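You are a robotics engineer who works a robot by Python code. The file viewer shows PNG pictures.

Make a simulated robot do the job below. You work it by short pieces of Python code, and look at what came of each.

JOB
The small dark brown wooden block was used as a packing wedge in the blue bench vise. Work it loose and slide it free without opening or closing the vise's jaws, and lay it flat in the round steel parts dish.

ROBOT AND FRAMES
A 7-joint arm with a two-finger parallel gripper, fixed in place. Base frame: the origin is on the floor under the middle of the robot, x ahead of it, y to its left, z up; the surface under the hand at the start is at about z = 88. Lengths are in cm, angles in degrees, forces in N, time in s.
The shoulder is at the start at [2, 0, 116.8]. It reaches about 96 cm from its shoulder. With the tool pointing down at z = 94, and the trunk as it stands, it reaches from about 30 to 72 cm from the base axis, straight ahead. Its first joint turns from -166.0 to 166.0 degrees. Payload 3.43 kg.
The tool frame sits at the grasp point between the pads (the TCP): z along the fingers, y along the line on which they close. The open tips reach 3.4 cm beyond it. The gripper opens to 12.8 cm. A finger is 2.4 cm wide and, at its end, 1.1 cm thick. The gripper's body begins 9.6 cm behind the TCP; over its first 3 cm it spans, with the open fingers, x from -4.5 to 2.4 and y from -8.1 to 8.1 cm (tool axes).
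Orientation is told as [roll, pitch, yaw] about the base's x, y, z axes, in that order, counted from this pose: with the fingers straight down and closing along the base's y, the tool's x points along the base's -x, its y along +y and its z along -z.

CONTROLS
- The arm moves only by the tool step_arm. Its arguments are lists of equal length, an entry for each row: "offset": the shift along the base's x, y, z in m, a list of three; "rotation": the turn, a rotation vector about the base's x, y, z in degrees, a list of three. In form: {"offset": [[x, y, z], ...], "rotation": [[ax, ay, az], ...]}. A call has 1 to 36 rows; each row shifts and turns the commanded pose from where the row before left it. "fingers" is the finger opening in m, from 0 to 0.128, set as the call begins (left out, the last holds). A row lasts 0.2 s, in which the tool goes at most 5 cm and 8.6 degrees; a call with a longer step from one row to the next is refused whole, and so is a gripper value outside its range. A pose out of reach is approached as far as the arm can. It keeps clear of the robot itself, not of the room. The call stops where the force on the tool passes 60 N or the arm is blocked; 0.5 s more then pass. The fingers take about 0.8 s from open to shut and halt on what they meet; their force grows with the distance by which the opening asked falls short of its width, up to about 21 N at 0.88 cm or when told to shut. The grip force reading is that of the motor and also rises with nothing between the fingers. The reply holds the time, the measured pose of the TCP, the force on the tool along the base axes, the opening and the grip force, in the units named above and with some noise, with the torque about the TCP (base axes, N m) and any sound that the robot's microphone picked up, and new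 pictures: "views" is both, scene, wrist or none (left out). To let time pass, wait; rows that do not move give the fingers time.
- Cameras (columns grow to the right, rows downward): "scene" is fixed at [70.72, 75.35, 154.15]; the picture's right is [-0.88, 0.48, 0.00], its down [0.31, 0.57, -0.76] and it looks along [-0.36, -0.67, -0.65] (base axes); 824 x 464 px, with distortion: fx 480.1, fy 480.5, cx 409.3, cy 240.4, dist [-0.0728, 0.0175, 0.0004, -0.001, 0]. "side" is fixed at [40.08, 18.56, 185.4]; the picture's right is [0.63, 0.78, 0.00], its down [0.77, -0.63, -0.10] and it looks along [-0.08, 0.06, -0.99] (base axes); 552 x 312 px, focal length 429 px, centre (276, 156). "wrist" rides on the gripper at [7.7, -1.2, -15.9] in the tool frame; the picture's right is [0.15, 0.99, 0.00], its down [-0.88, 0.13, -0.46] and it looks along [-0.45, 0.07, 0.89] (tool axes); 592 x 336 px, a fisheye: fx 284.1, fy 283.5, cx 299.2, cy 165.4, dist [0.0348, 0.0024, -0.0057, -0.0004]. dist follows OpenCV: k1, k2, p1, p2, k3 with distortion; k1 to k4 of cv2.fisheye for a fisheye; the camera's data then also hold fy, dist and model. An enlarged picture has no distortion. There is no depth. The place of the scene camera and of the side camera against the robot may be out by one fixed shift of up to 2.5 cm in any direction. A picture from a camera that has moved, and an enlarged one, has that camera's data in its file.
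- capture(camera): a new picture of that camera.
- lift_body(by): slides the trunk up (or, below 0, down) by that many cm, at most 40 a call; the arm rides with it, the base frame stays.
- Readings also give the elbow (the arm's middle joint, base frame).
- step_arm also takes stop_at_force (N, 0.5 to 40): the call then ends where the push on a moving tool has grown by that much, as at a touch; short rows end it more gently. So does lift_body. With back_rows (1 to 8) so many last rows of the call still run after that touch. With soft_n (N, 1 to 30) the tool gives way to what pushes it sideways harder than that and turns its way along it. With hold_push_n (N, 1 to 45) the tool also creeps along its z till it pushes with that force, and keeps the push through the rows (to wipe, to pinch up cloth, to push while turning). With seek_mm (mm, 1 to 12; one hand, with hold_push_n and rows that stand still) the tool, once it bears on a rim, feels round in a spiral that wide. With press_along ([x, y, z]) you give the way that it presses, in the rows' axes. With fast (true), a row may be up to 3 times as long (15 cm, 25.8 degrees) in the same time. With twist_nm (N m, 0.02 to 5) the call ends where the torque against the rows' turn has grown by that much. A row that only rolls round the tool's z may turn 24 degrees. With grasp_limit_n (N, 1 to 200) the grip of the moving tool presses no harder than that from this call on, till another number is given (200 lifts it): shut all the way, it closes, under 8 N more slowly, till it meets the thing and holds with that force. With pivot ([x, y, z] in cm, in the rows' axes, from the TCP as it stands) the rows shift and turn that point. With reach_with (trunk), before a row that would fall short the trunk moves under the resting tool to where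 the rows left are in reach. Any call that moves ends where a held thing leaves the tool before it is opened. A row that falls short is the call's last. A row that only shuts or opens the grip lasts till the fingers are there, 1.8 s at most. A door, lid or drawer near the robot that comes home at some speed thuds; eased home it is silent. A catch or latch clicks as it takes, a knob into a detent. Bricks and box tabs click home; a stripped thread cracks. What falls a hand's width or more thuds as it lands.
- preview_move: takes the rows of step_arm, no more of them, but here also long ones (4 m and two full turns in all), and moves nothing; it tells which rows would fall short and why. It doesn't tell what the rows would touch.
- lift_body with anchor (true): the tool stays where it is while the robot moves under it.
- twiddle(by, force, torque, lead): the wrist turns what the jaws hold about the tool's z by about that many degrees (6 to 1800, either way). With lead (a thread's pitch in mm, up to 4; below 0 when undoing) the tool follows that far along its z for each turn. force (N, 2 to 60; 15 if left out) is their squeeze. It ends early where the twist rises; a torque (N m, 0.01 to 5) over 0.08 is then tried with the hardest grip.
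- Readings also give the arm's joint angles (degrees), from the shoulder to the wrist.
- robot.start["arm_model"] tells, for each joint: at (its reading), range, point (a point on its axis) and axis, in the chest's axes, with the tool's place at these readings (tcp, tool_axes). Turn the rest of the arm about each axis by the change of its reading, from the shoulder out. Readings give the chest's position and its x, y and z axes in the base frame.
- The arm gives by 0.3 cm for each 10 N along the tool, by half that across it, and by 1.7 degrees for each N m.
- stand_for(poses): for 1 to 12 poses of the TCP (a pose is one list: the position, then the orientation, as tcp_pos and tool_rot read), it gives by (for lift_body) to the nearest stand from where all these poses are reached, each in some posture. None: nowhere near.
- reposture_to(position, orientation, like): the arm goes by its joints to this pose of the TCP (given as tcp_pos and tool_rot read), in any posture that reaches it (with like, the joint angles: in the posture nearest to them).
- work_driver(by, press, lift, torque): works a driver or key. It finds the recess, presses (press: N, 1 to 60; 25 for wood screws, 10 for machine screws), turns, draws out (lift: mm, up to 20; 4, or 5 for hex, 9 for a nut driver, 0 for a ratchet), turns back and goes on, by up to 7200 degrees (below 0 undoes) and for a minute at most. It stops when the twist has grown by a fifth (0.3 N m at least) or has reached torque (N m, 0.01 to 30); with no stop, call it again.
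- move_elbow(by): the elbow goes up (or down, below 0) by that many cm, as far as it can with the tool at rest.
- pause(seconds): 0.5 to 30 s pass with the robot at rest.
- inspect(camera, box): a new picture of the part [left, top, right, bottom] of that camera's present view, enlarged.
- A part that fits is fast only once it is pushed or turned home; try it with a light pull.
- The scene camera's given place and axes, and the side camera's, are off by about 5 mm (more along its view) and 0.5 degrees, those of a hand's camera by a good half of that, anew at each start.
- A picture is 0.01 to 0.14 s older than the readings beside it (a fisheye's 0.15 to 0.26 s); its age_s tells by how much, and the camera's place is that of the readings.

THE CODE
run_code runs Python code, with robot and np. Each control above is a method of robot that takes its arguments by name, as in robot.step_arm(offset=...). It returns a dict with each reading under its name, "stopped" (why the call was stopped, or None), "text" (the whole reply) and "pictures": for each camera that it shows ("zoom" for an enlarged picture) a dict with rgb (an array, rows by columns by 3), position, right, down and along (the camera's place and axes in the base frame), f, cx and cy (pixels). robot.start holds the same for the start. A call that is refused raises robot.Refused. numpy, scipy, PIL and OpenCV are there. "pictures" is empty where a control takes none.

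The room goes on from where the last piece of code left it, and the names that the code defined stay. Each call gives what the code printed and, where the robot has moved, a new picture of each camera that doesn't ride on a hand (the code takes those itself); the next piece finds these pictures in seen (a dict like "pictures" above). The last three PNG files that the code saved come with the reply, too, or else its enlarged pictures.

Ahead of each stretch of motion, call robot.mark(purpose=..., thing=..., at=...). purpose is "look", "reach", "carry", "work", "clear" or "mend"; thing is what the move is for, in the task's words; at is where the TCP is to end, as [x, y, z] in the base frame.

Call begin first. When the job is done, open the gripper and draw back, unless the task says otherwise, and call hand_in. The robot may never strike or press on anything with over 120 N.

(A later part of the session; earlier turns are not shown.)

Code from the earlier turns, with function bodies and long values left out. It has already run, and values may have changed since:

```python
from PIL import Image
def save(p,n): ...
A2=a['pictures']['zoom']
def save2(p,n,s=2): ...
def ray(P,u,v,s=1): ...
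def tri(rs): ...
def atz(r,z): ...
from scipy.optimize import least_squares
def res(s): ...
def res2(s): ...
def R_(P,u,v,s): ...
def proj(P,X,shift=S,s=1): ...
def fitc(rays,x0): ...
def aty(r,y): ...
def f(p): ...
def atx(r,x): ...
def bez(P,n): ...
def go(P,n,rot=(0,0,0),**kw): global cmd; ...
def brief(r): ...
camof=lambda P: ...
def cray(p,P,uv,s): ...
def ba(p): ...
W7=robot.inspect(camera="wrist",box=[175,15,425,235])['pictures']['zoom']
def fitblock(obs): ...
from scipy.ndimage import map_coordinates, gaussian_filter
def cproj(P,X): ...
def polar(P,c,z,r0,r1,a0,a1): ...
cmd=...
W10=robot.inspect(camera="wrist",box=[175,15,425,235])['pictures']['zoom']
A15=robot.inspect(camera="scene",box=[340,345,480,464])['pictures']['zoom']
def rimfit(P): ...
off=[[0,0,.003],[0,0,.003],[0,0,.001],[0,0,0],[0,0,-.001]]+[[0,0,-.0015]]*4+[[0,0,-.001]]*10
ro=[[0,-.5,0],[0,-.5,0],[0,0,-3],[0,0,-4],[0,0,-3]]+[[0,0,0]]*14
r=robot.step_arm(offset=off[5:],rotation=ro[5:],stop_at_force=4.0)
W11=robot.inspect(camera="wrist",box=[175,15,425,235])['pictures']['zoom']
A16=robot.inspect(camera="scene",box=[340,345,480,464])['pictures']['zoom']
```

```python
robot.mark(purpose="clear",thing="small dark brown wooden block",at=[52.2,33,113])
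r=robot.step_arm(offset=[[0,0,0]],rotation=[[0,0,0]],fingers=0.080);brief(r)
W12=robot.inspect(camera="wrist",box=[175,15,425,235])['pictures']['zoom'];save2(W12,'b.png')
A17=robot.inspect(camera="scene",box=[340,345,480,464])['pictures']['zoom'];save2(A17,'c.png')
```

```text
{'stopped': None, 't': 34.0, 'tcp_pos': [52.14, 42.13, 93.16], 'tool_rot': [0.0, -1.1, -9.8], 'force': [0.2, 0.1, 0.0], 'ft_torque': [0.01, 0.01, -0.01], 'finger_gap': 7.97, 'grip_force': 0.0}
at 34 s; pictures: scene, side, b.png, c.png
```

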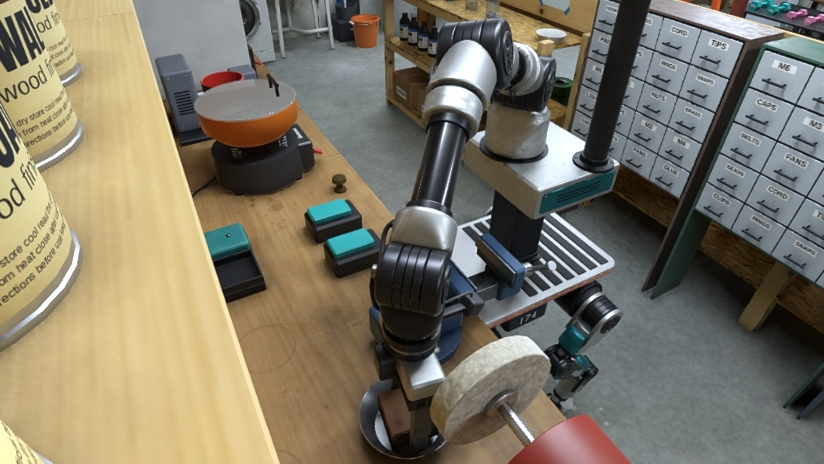

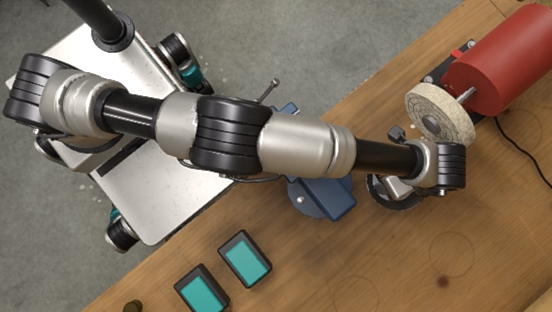

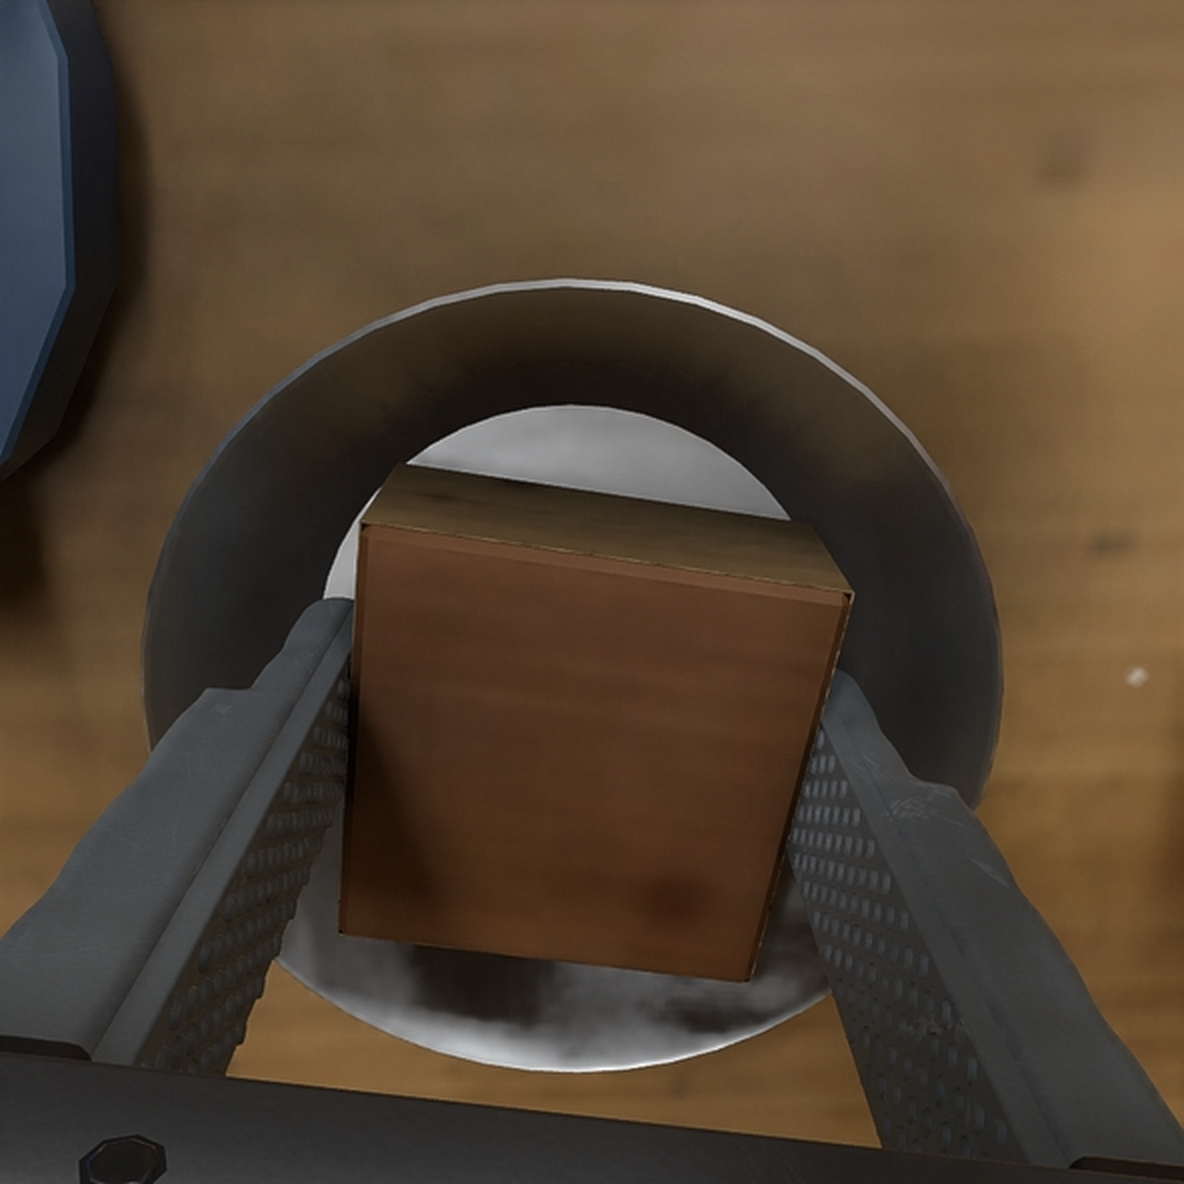

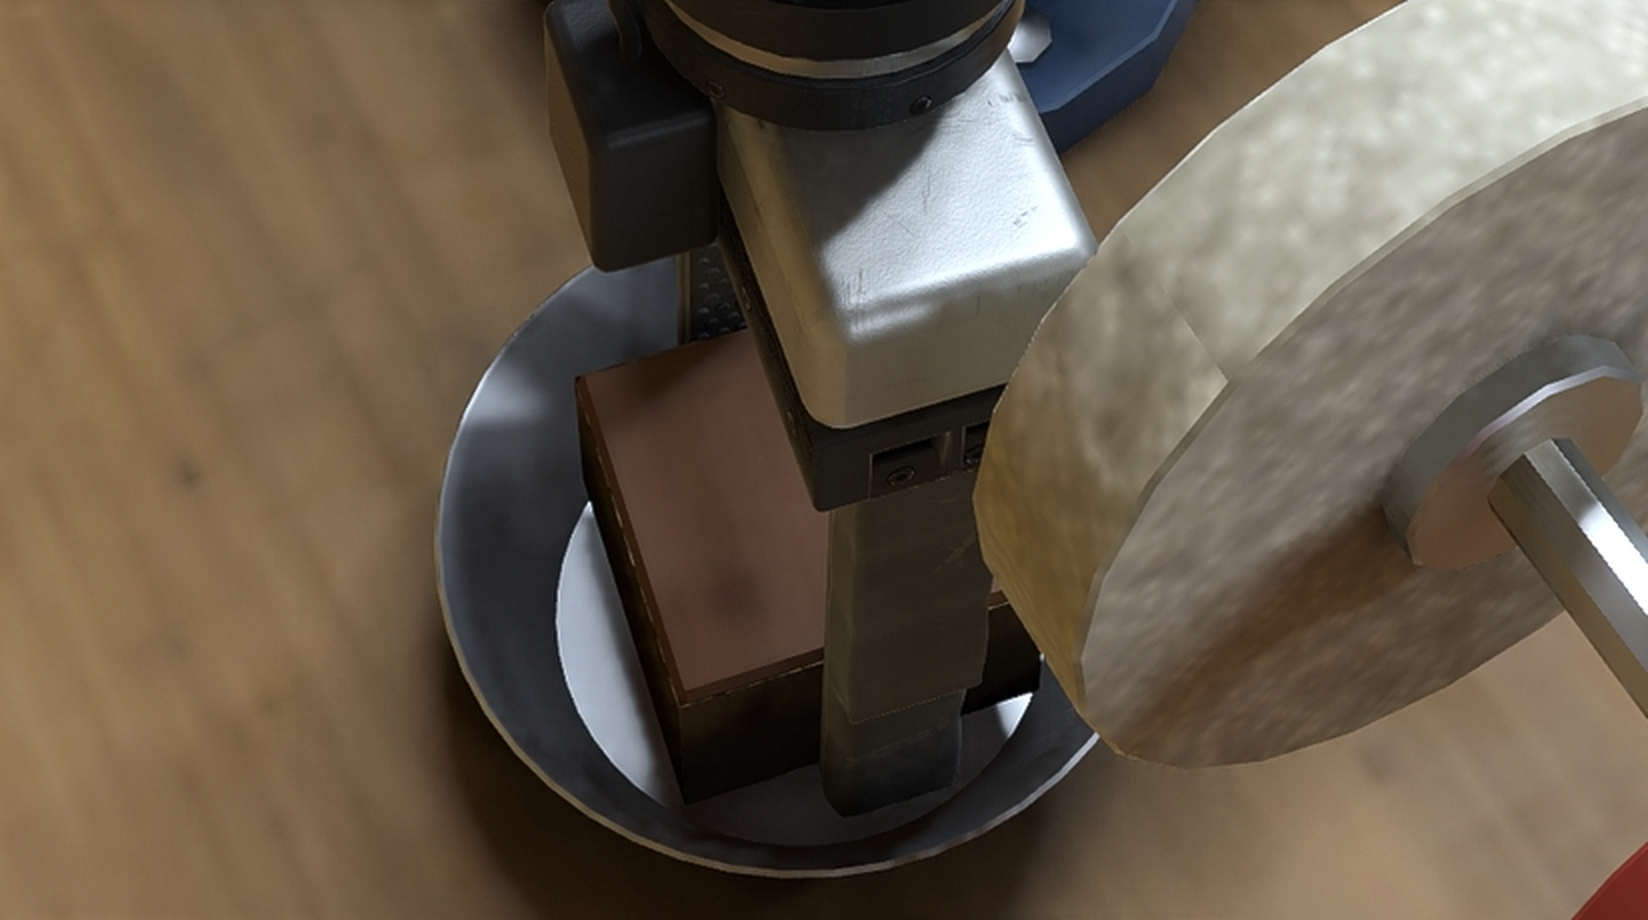

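```python
r=robot.pause(seconds=1.0);brief(r)
W12=robot.inspect(camera="wrist",box=[175,15,425,235])['pictures']['zoom'];save2(W12,'b.png')
A17=robot.inspect(camera="scene",box=[340,345,480,464])['pictures']['zoom'];save2(A17,'c.png')
```

```text
{'stopped': None, 't': 35.0, 'tcp_pos': [52.13, 42.13, 93.16], 'tool_rot': [0.0, -1.1, -9.8], 'force': [0.1, 0.7, 0.6], 'ft_torque': [0.02, 0.0, -0.06], 'finger_gap': 7.97, 'grip_force': 0.0}
at 35 s; pictures: scene, side, b.png, c.png
```

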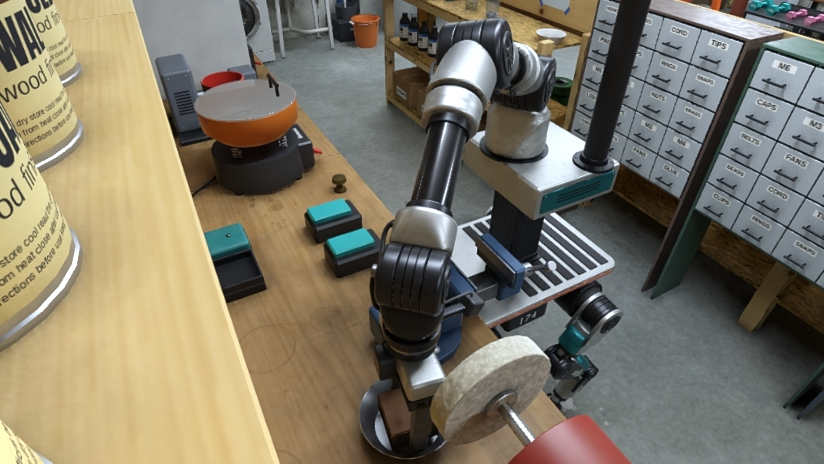

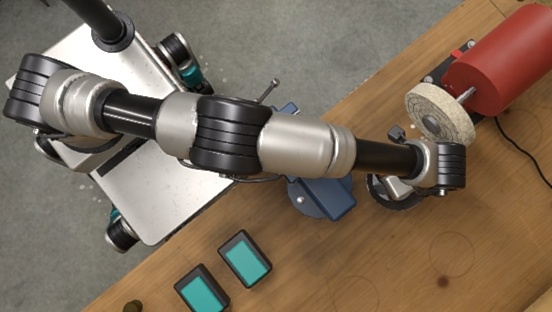

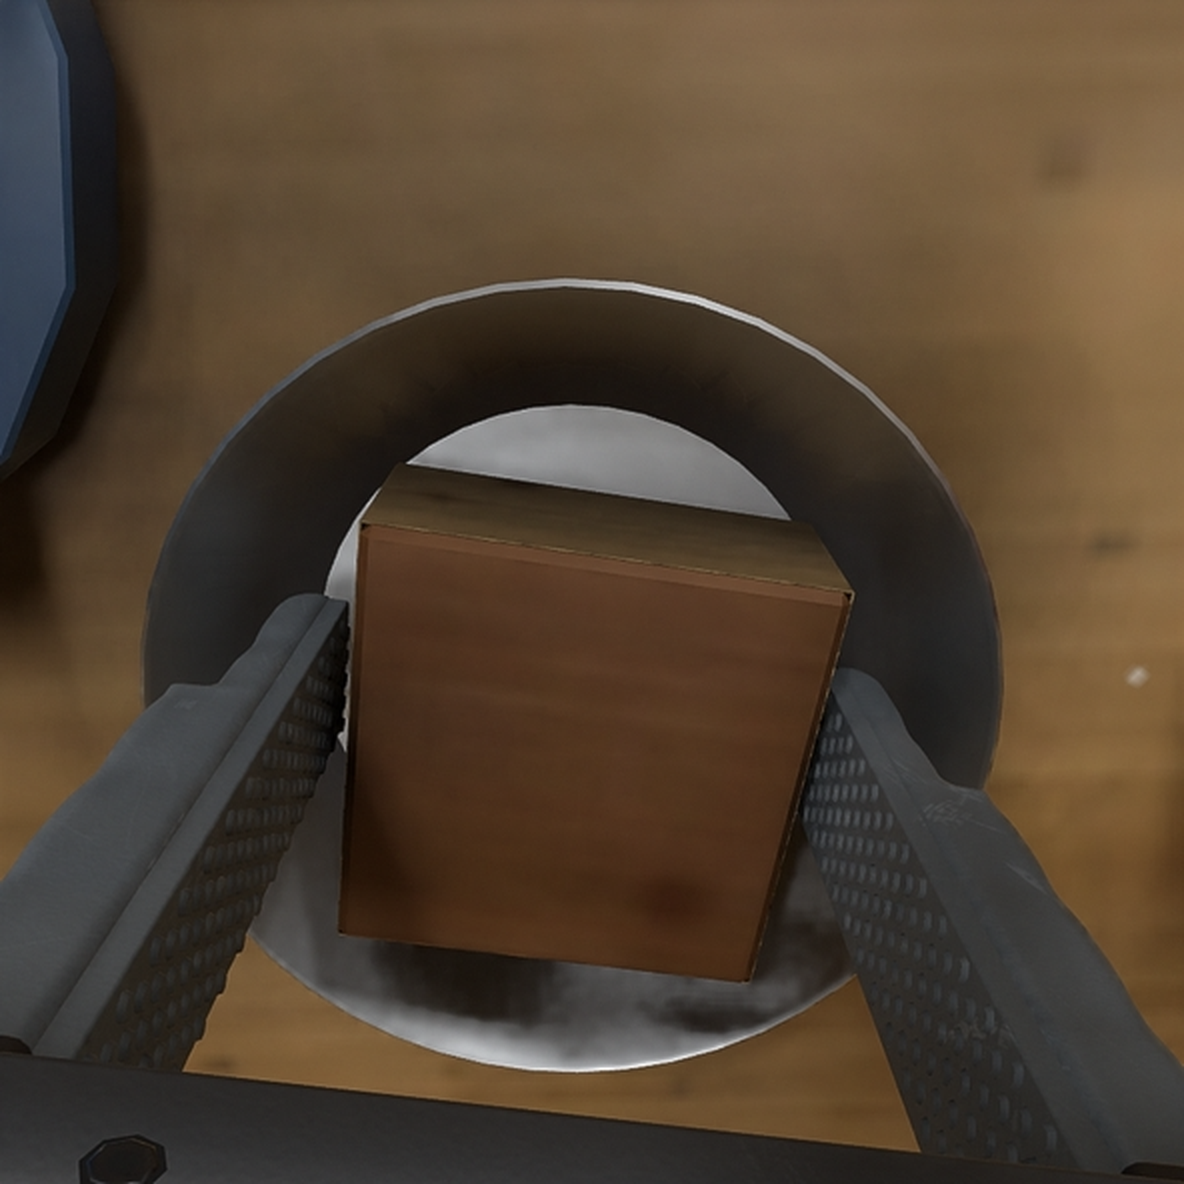

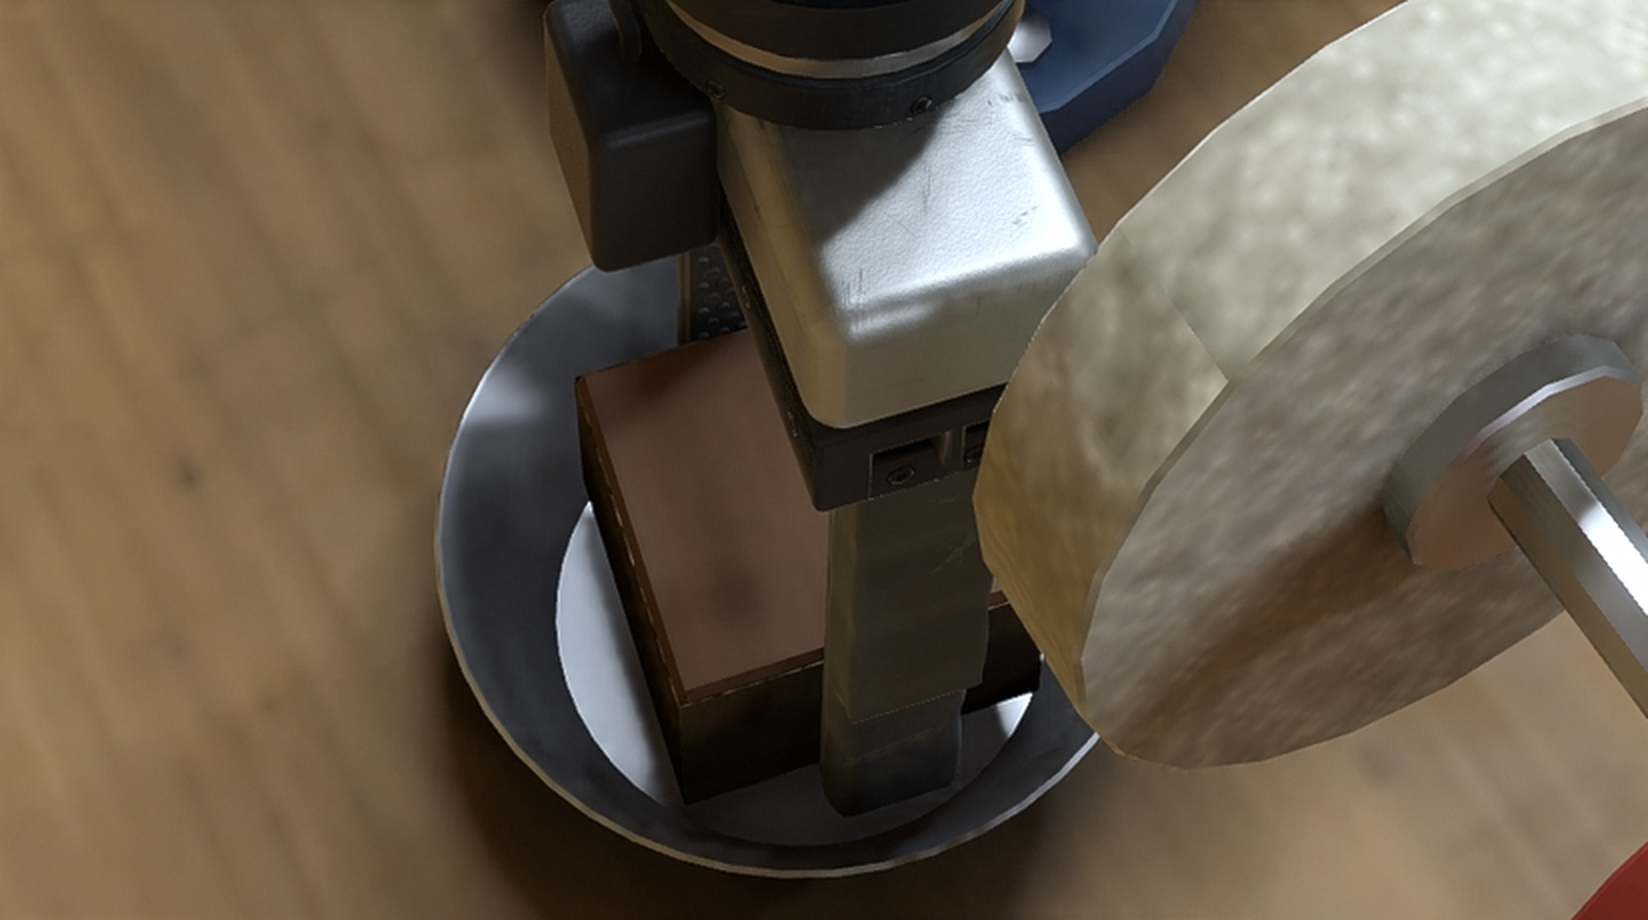

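```python
cmd=np.array(r['tcp_pos'],float)
x,y=cmd[:2]
r=go([[x,y,99],[x,y,103],[x,y,107],[x,y,111],[52.2,33,113]],14)
W13=robot.inspect(camera="wrist",box=[300,35,440,175])['pictures']['zoom'];save2(W13,'b.png')
A18=robot.inspect(camera="scene",box=[340,345,480,464])['pictures']['zoom'];save2(A18,'c.png')
```

```text
t: 38.1
tcp_pos: [52.09, 33.32, 113.23]
tool_rot: [0.1, -1.1, -9.8]
force: [0.1, -1.0, -1.1]
ft_torque: [0.03, -0.02, -0.02]
finger_gap: 7.97
grip_force: 0.0
joint angles: [-25.7, 38.5, 14.2, 65.9, -9.8, 75.9, 49.1]
elbow: [24.37, 11.73, 143.04]
joints allow a turn about the tool's z of: [140.0, -240.0]
trunk travel left (down, up): [-23.2, 9.2]
chest position: [-0.17, 0.09, 116.93]
chest axes: [[1.0, 0.0, 0.0], [0.0, 1.0, 0.0001], [0.0, -0.0001, 1.0]]
at 38 s; pictures: scene, side, b.png, c.png
```

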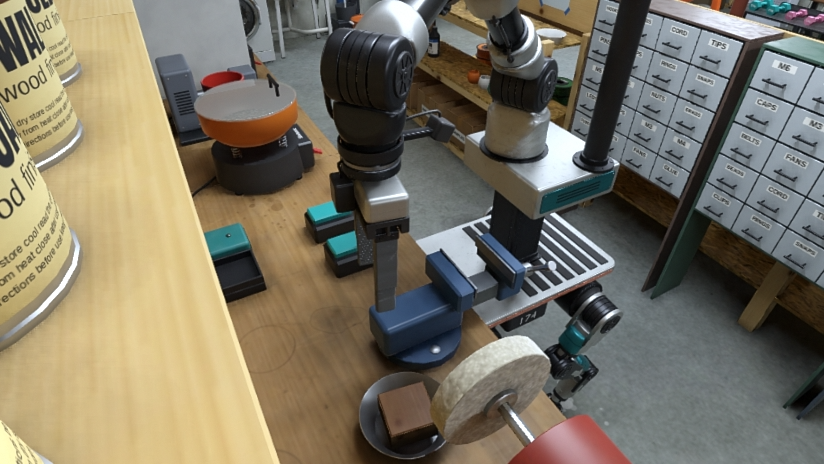

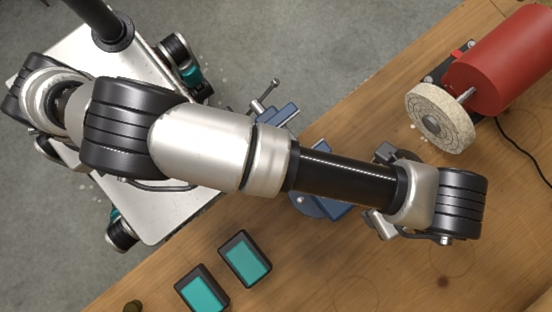

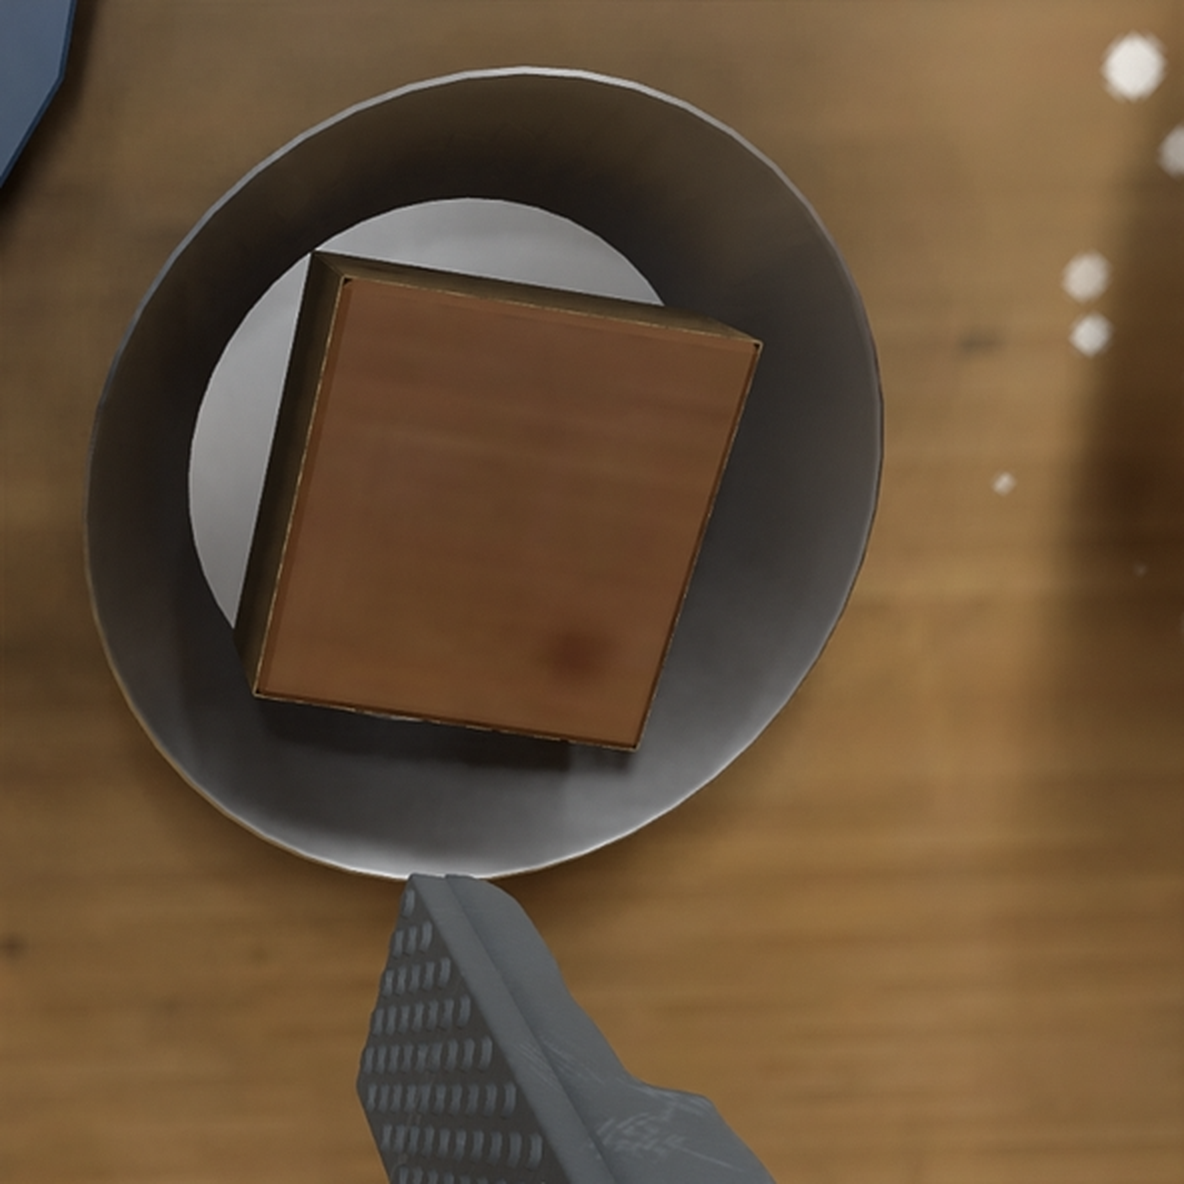

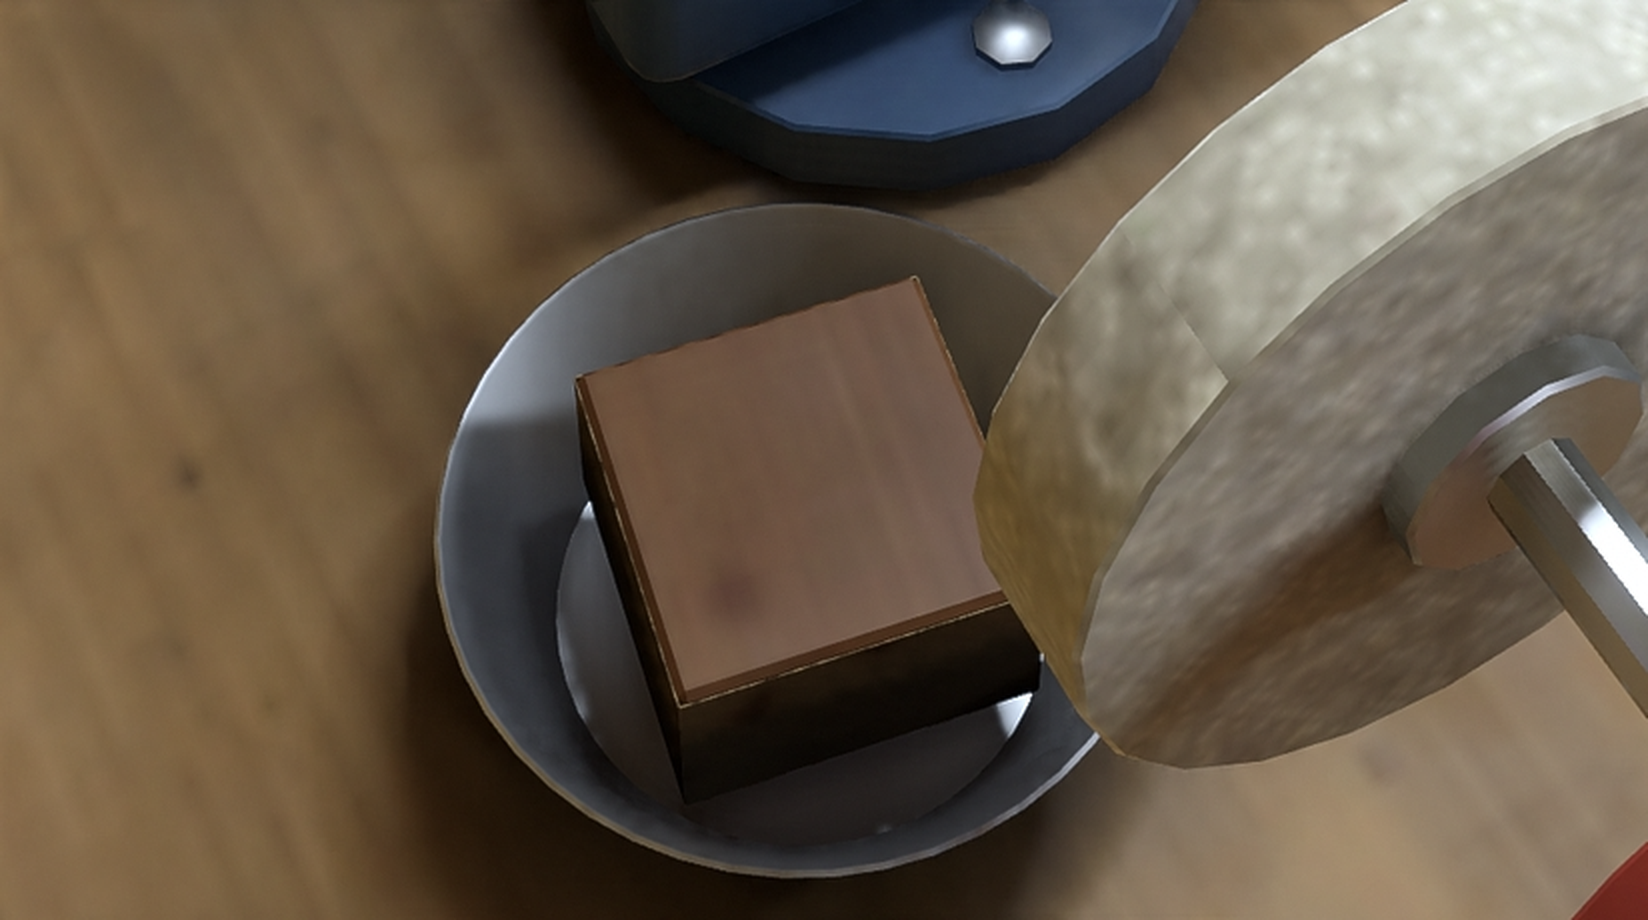

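```python
q13=fitblock([(W13,(343,276),(-1,-1,1)),(W13,(763,343),(-1,1,1)),(W13,(253,695),(1,-1,1)),(W13,(637,751),(1,1,1)),(W13,(311,249),(-1,-1,0)),(W13,(232,640),(1,-1,0)),
(A18,(575,378),(1,-1,1)),(A18,(681,707),(1,1,1)),(A18,(917,276),(-1,-1,1)),(A18,(686,804),(1,1,0)),(A18,(1040,690),(-1,1,0))])
A19=robot.inspect(camera="scene",box=[420,230,540,310])['pictures']['zoom']
Image.fromarray(np.vstack([A2['rgb'],A19['rgb']]).astype(np.uint8)).save('a.png')
```

```text
centre [52.22 42.1  90.7 ] rot [ -0.13   0.64 -10.03] tilt 0.6500274120876685 res 0.08037898246715969
-1 -1 [48.18 39.28 88.75] 5.05
-1 1 [49.39 46.12 88.72] 4.72
1 -1 [55.01 38.07 88.67] 5.1
1 1 [56.22 44.91 88.65] 4.78
at 38 s; pictures: a.png
```

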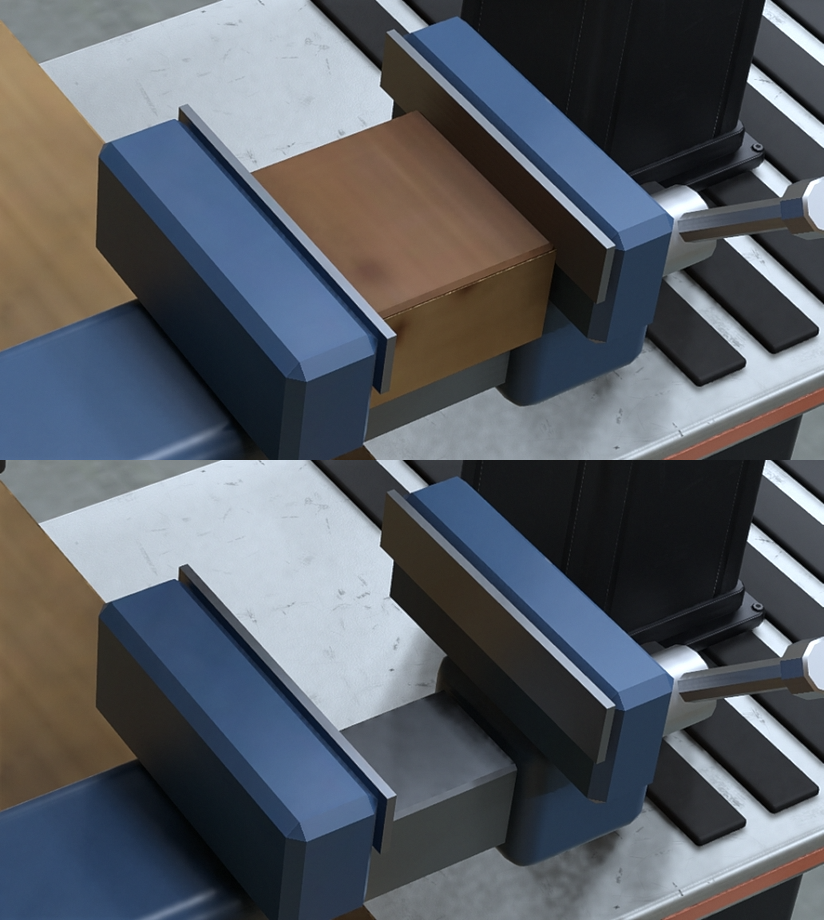

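Request:
hand_in()

```text
Handed in.
```

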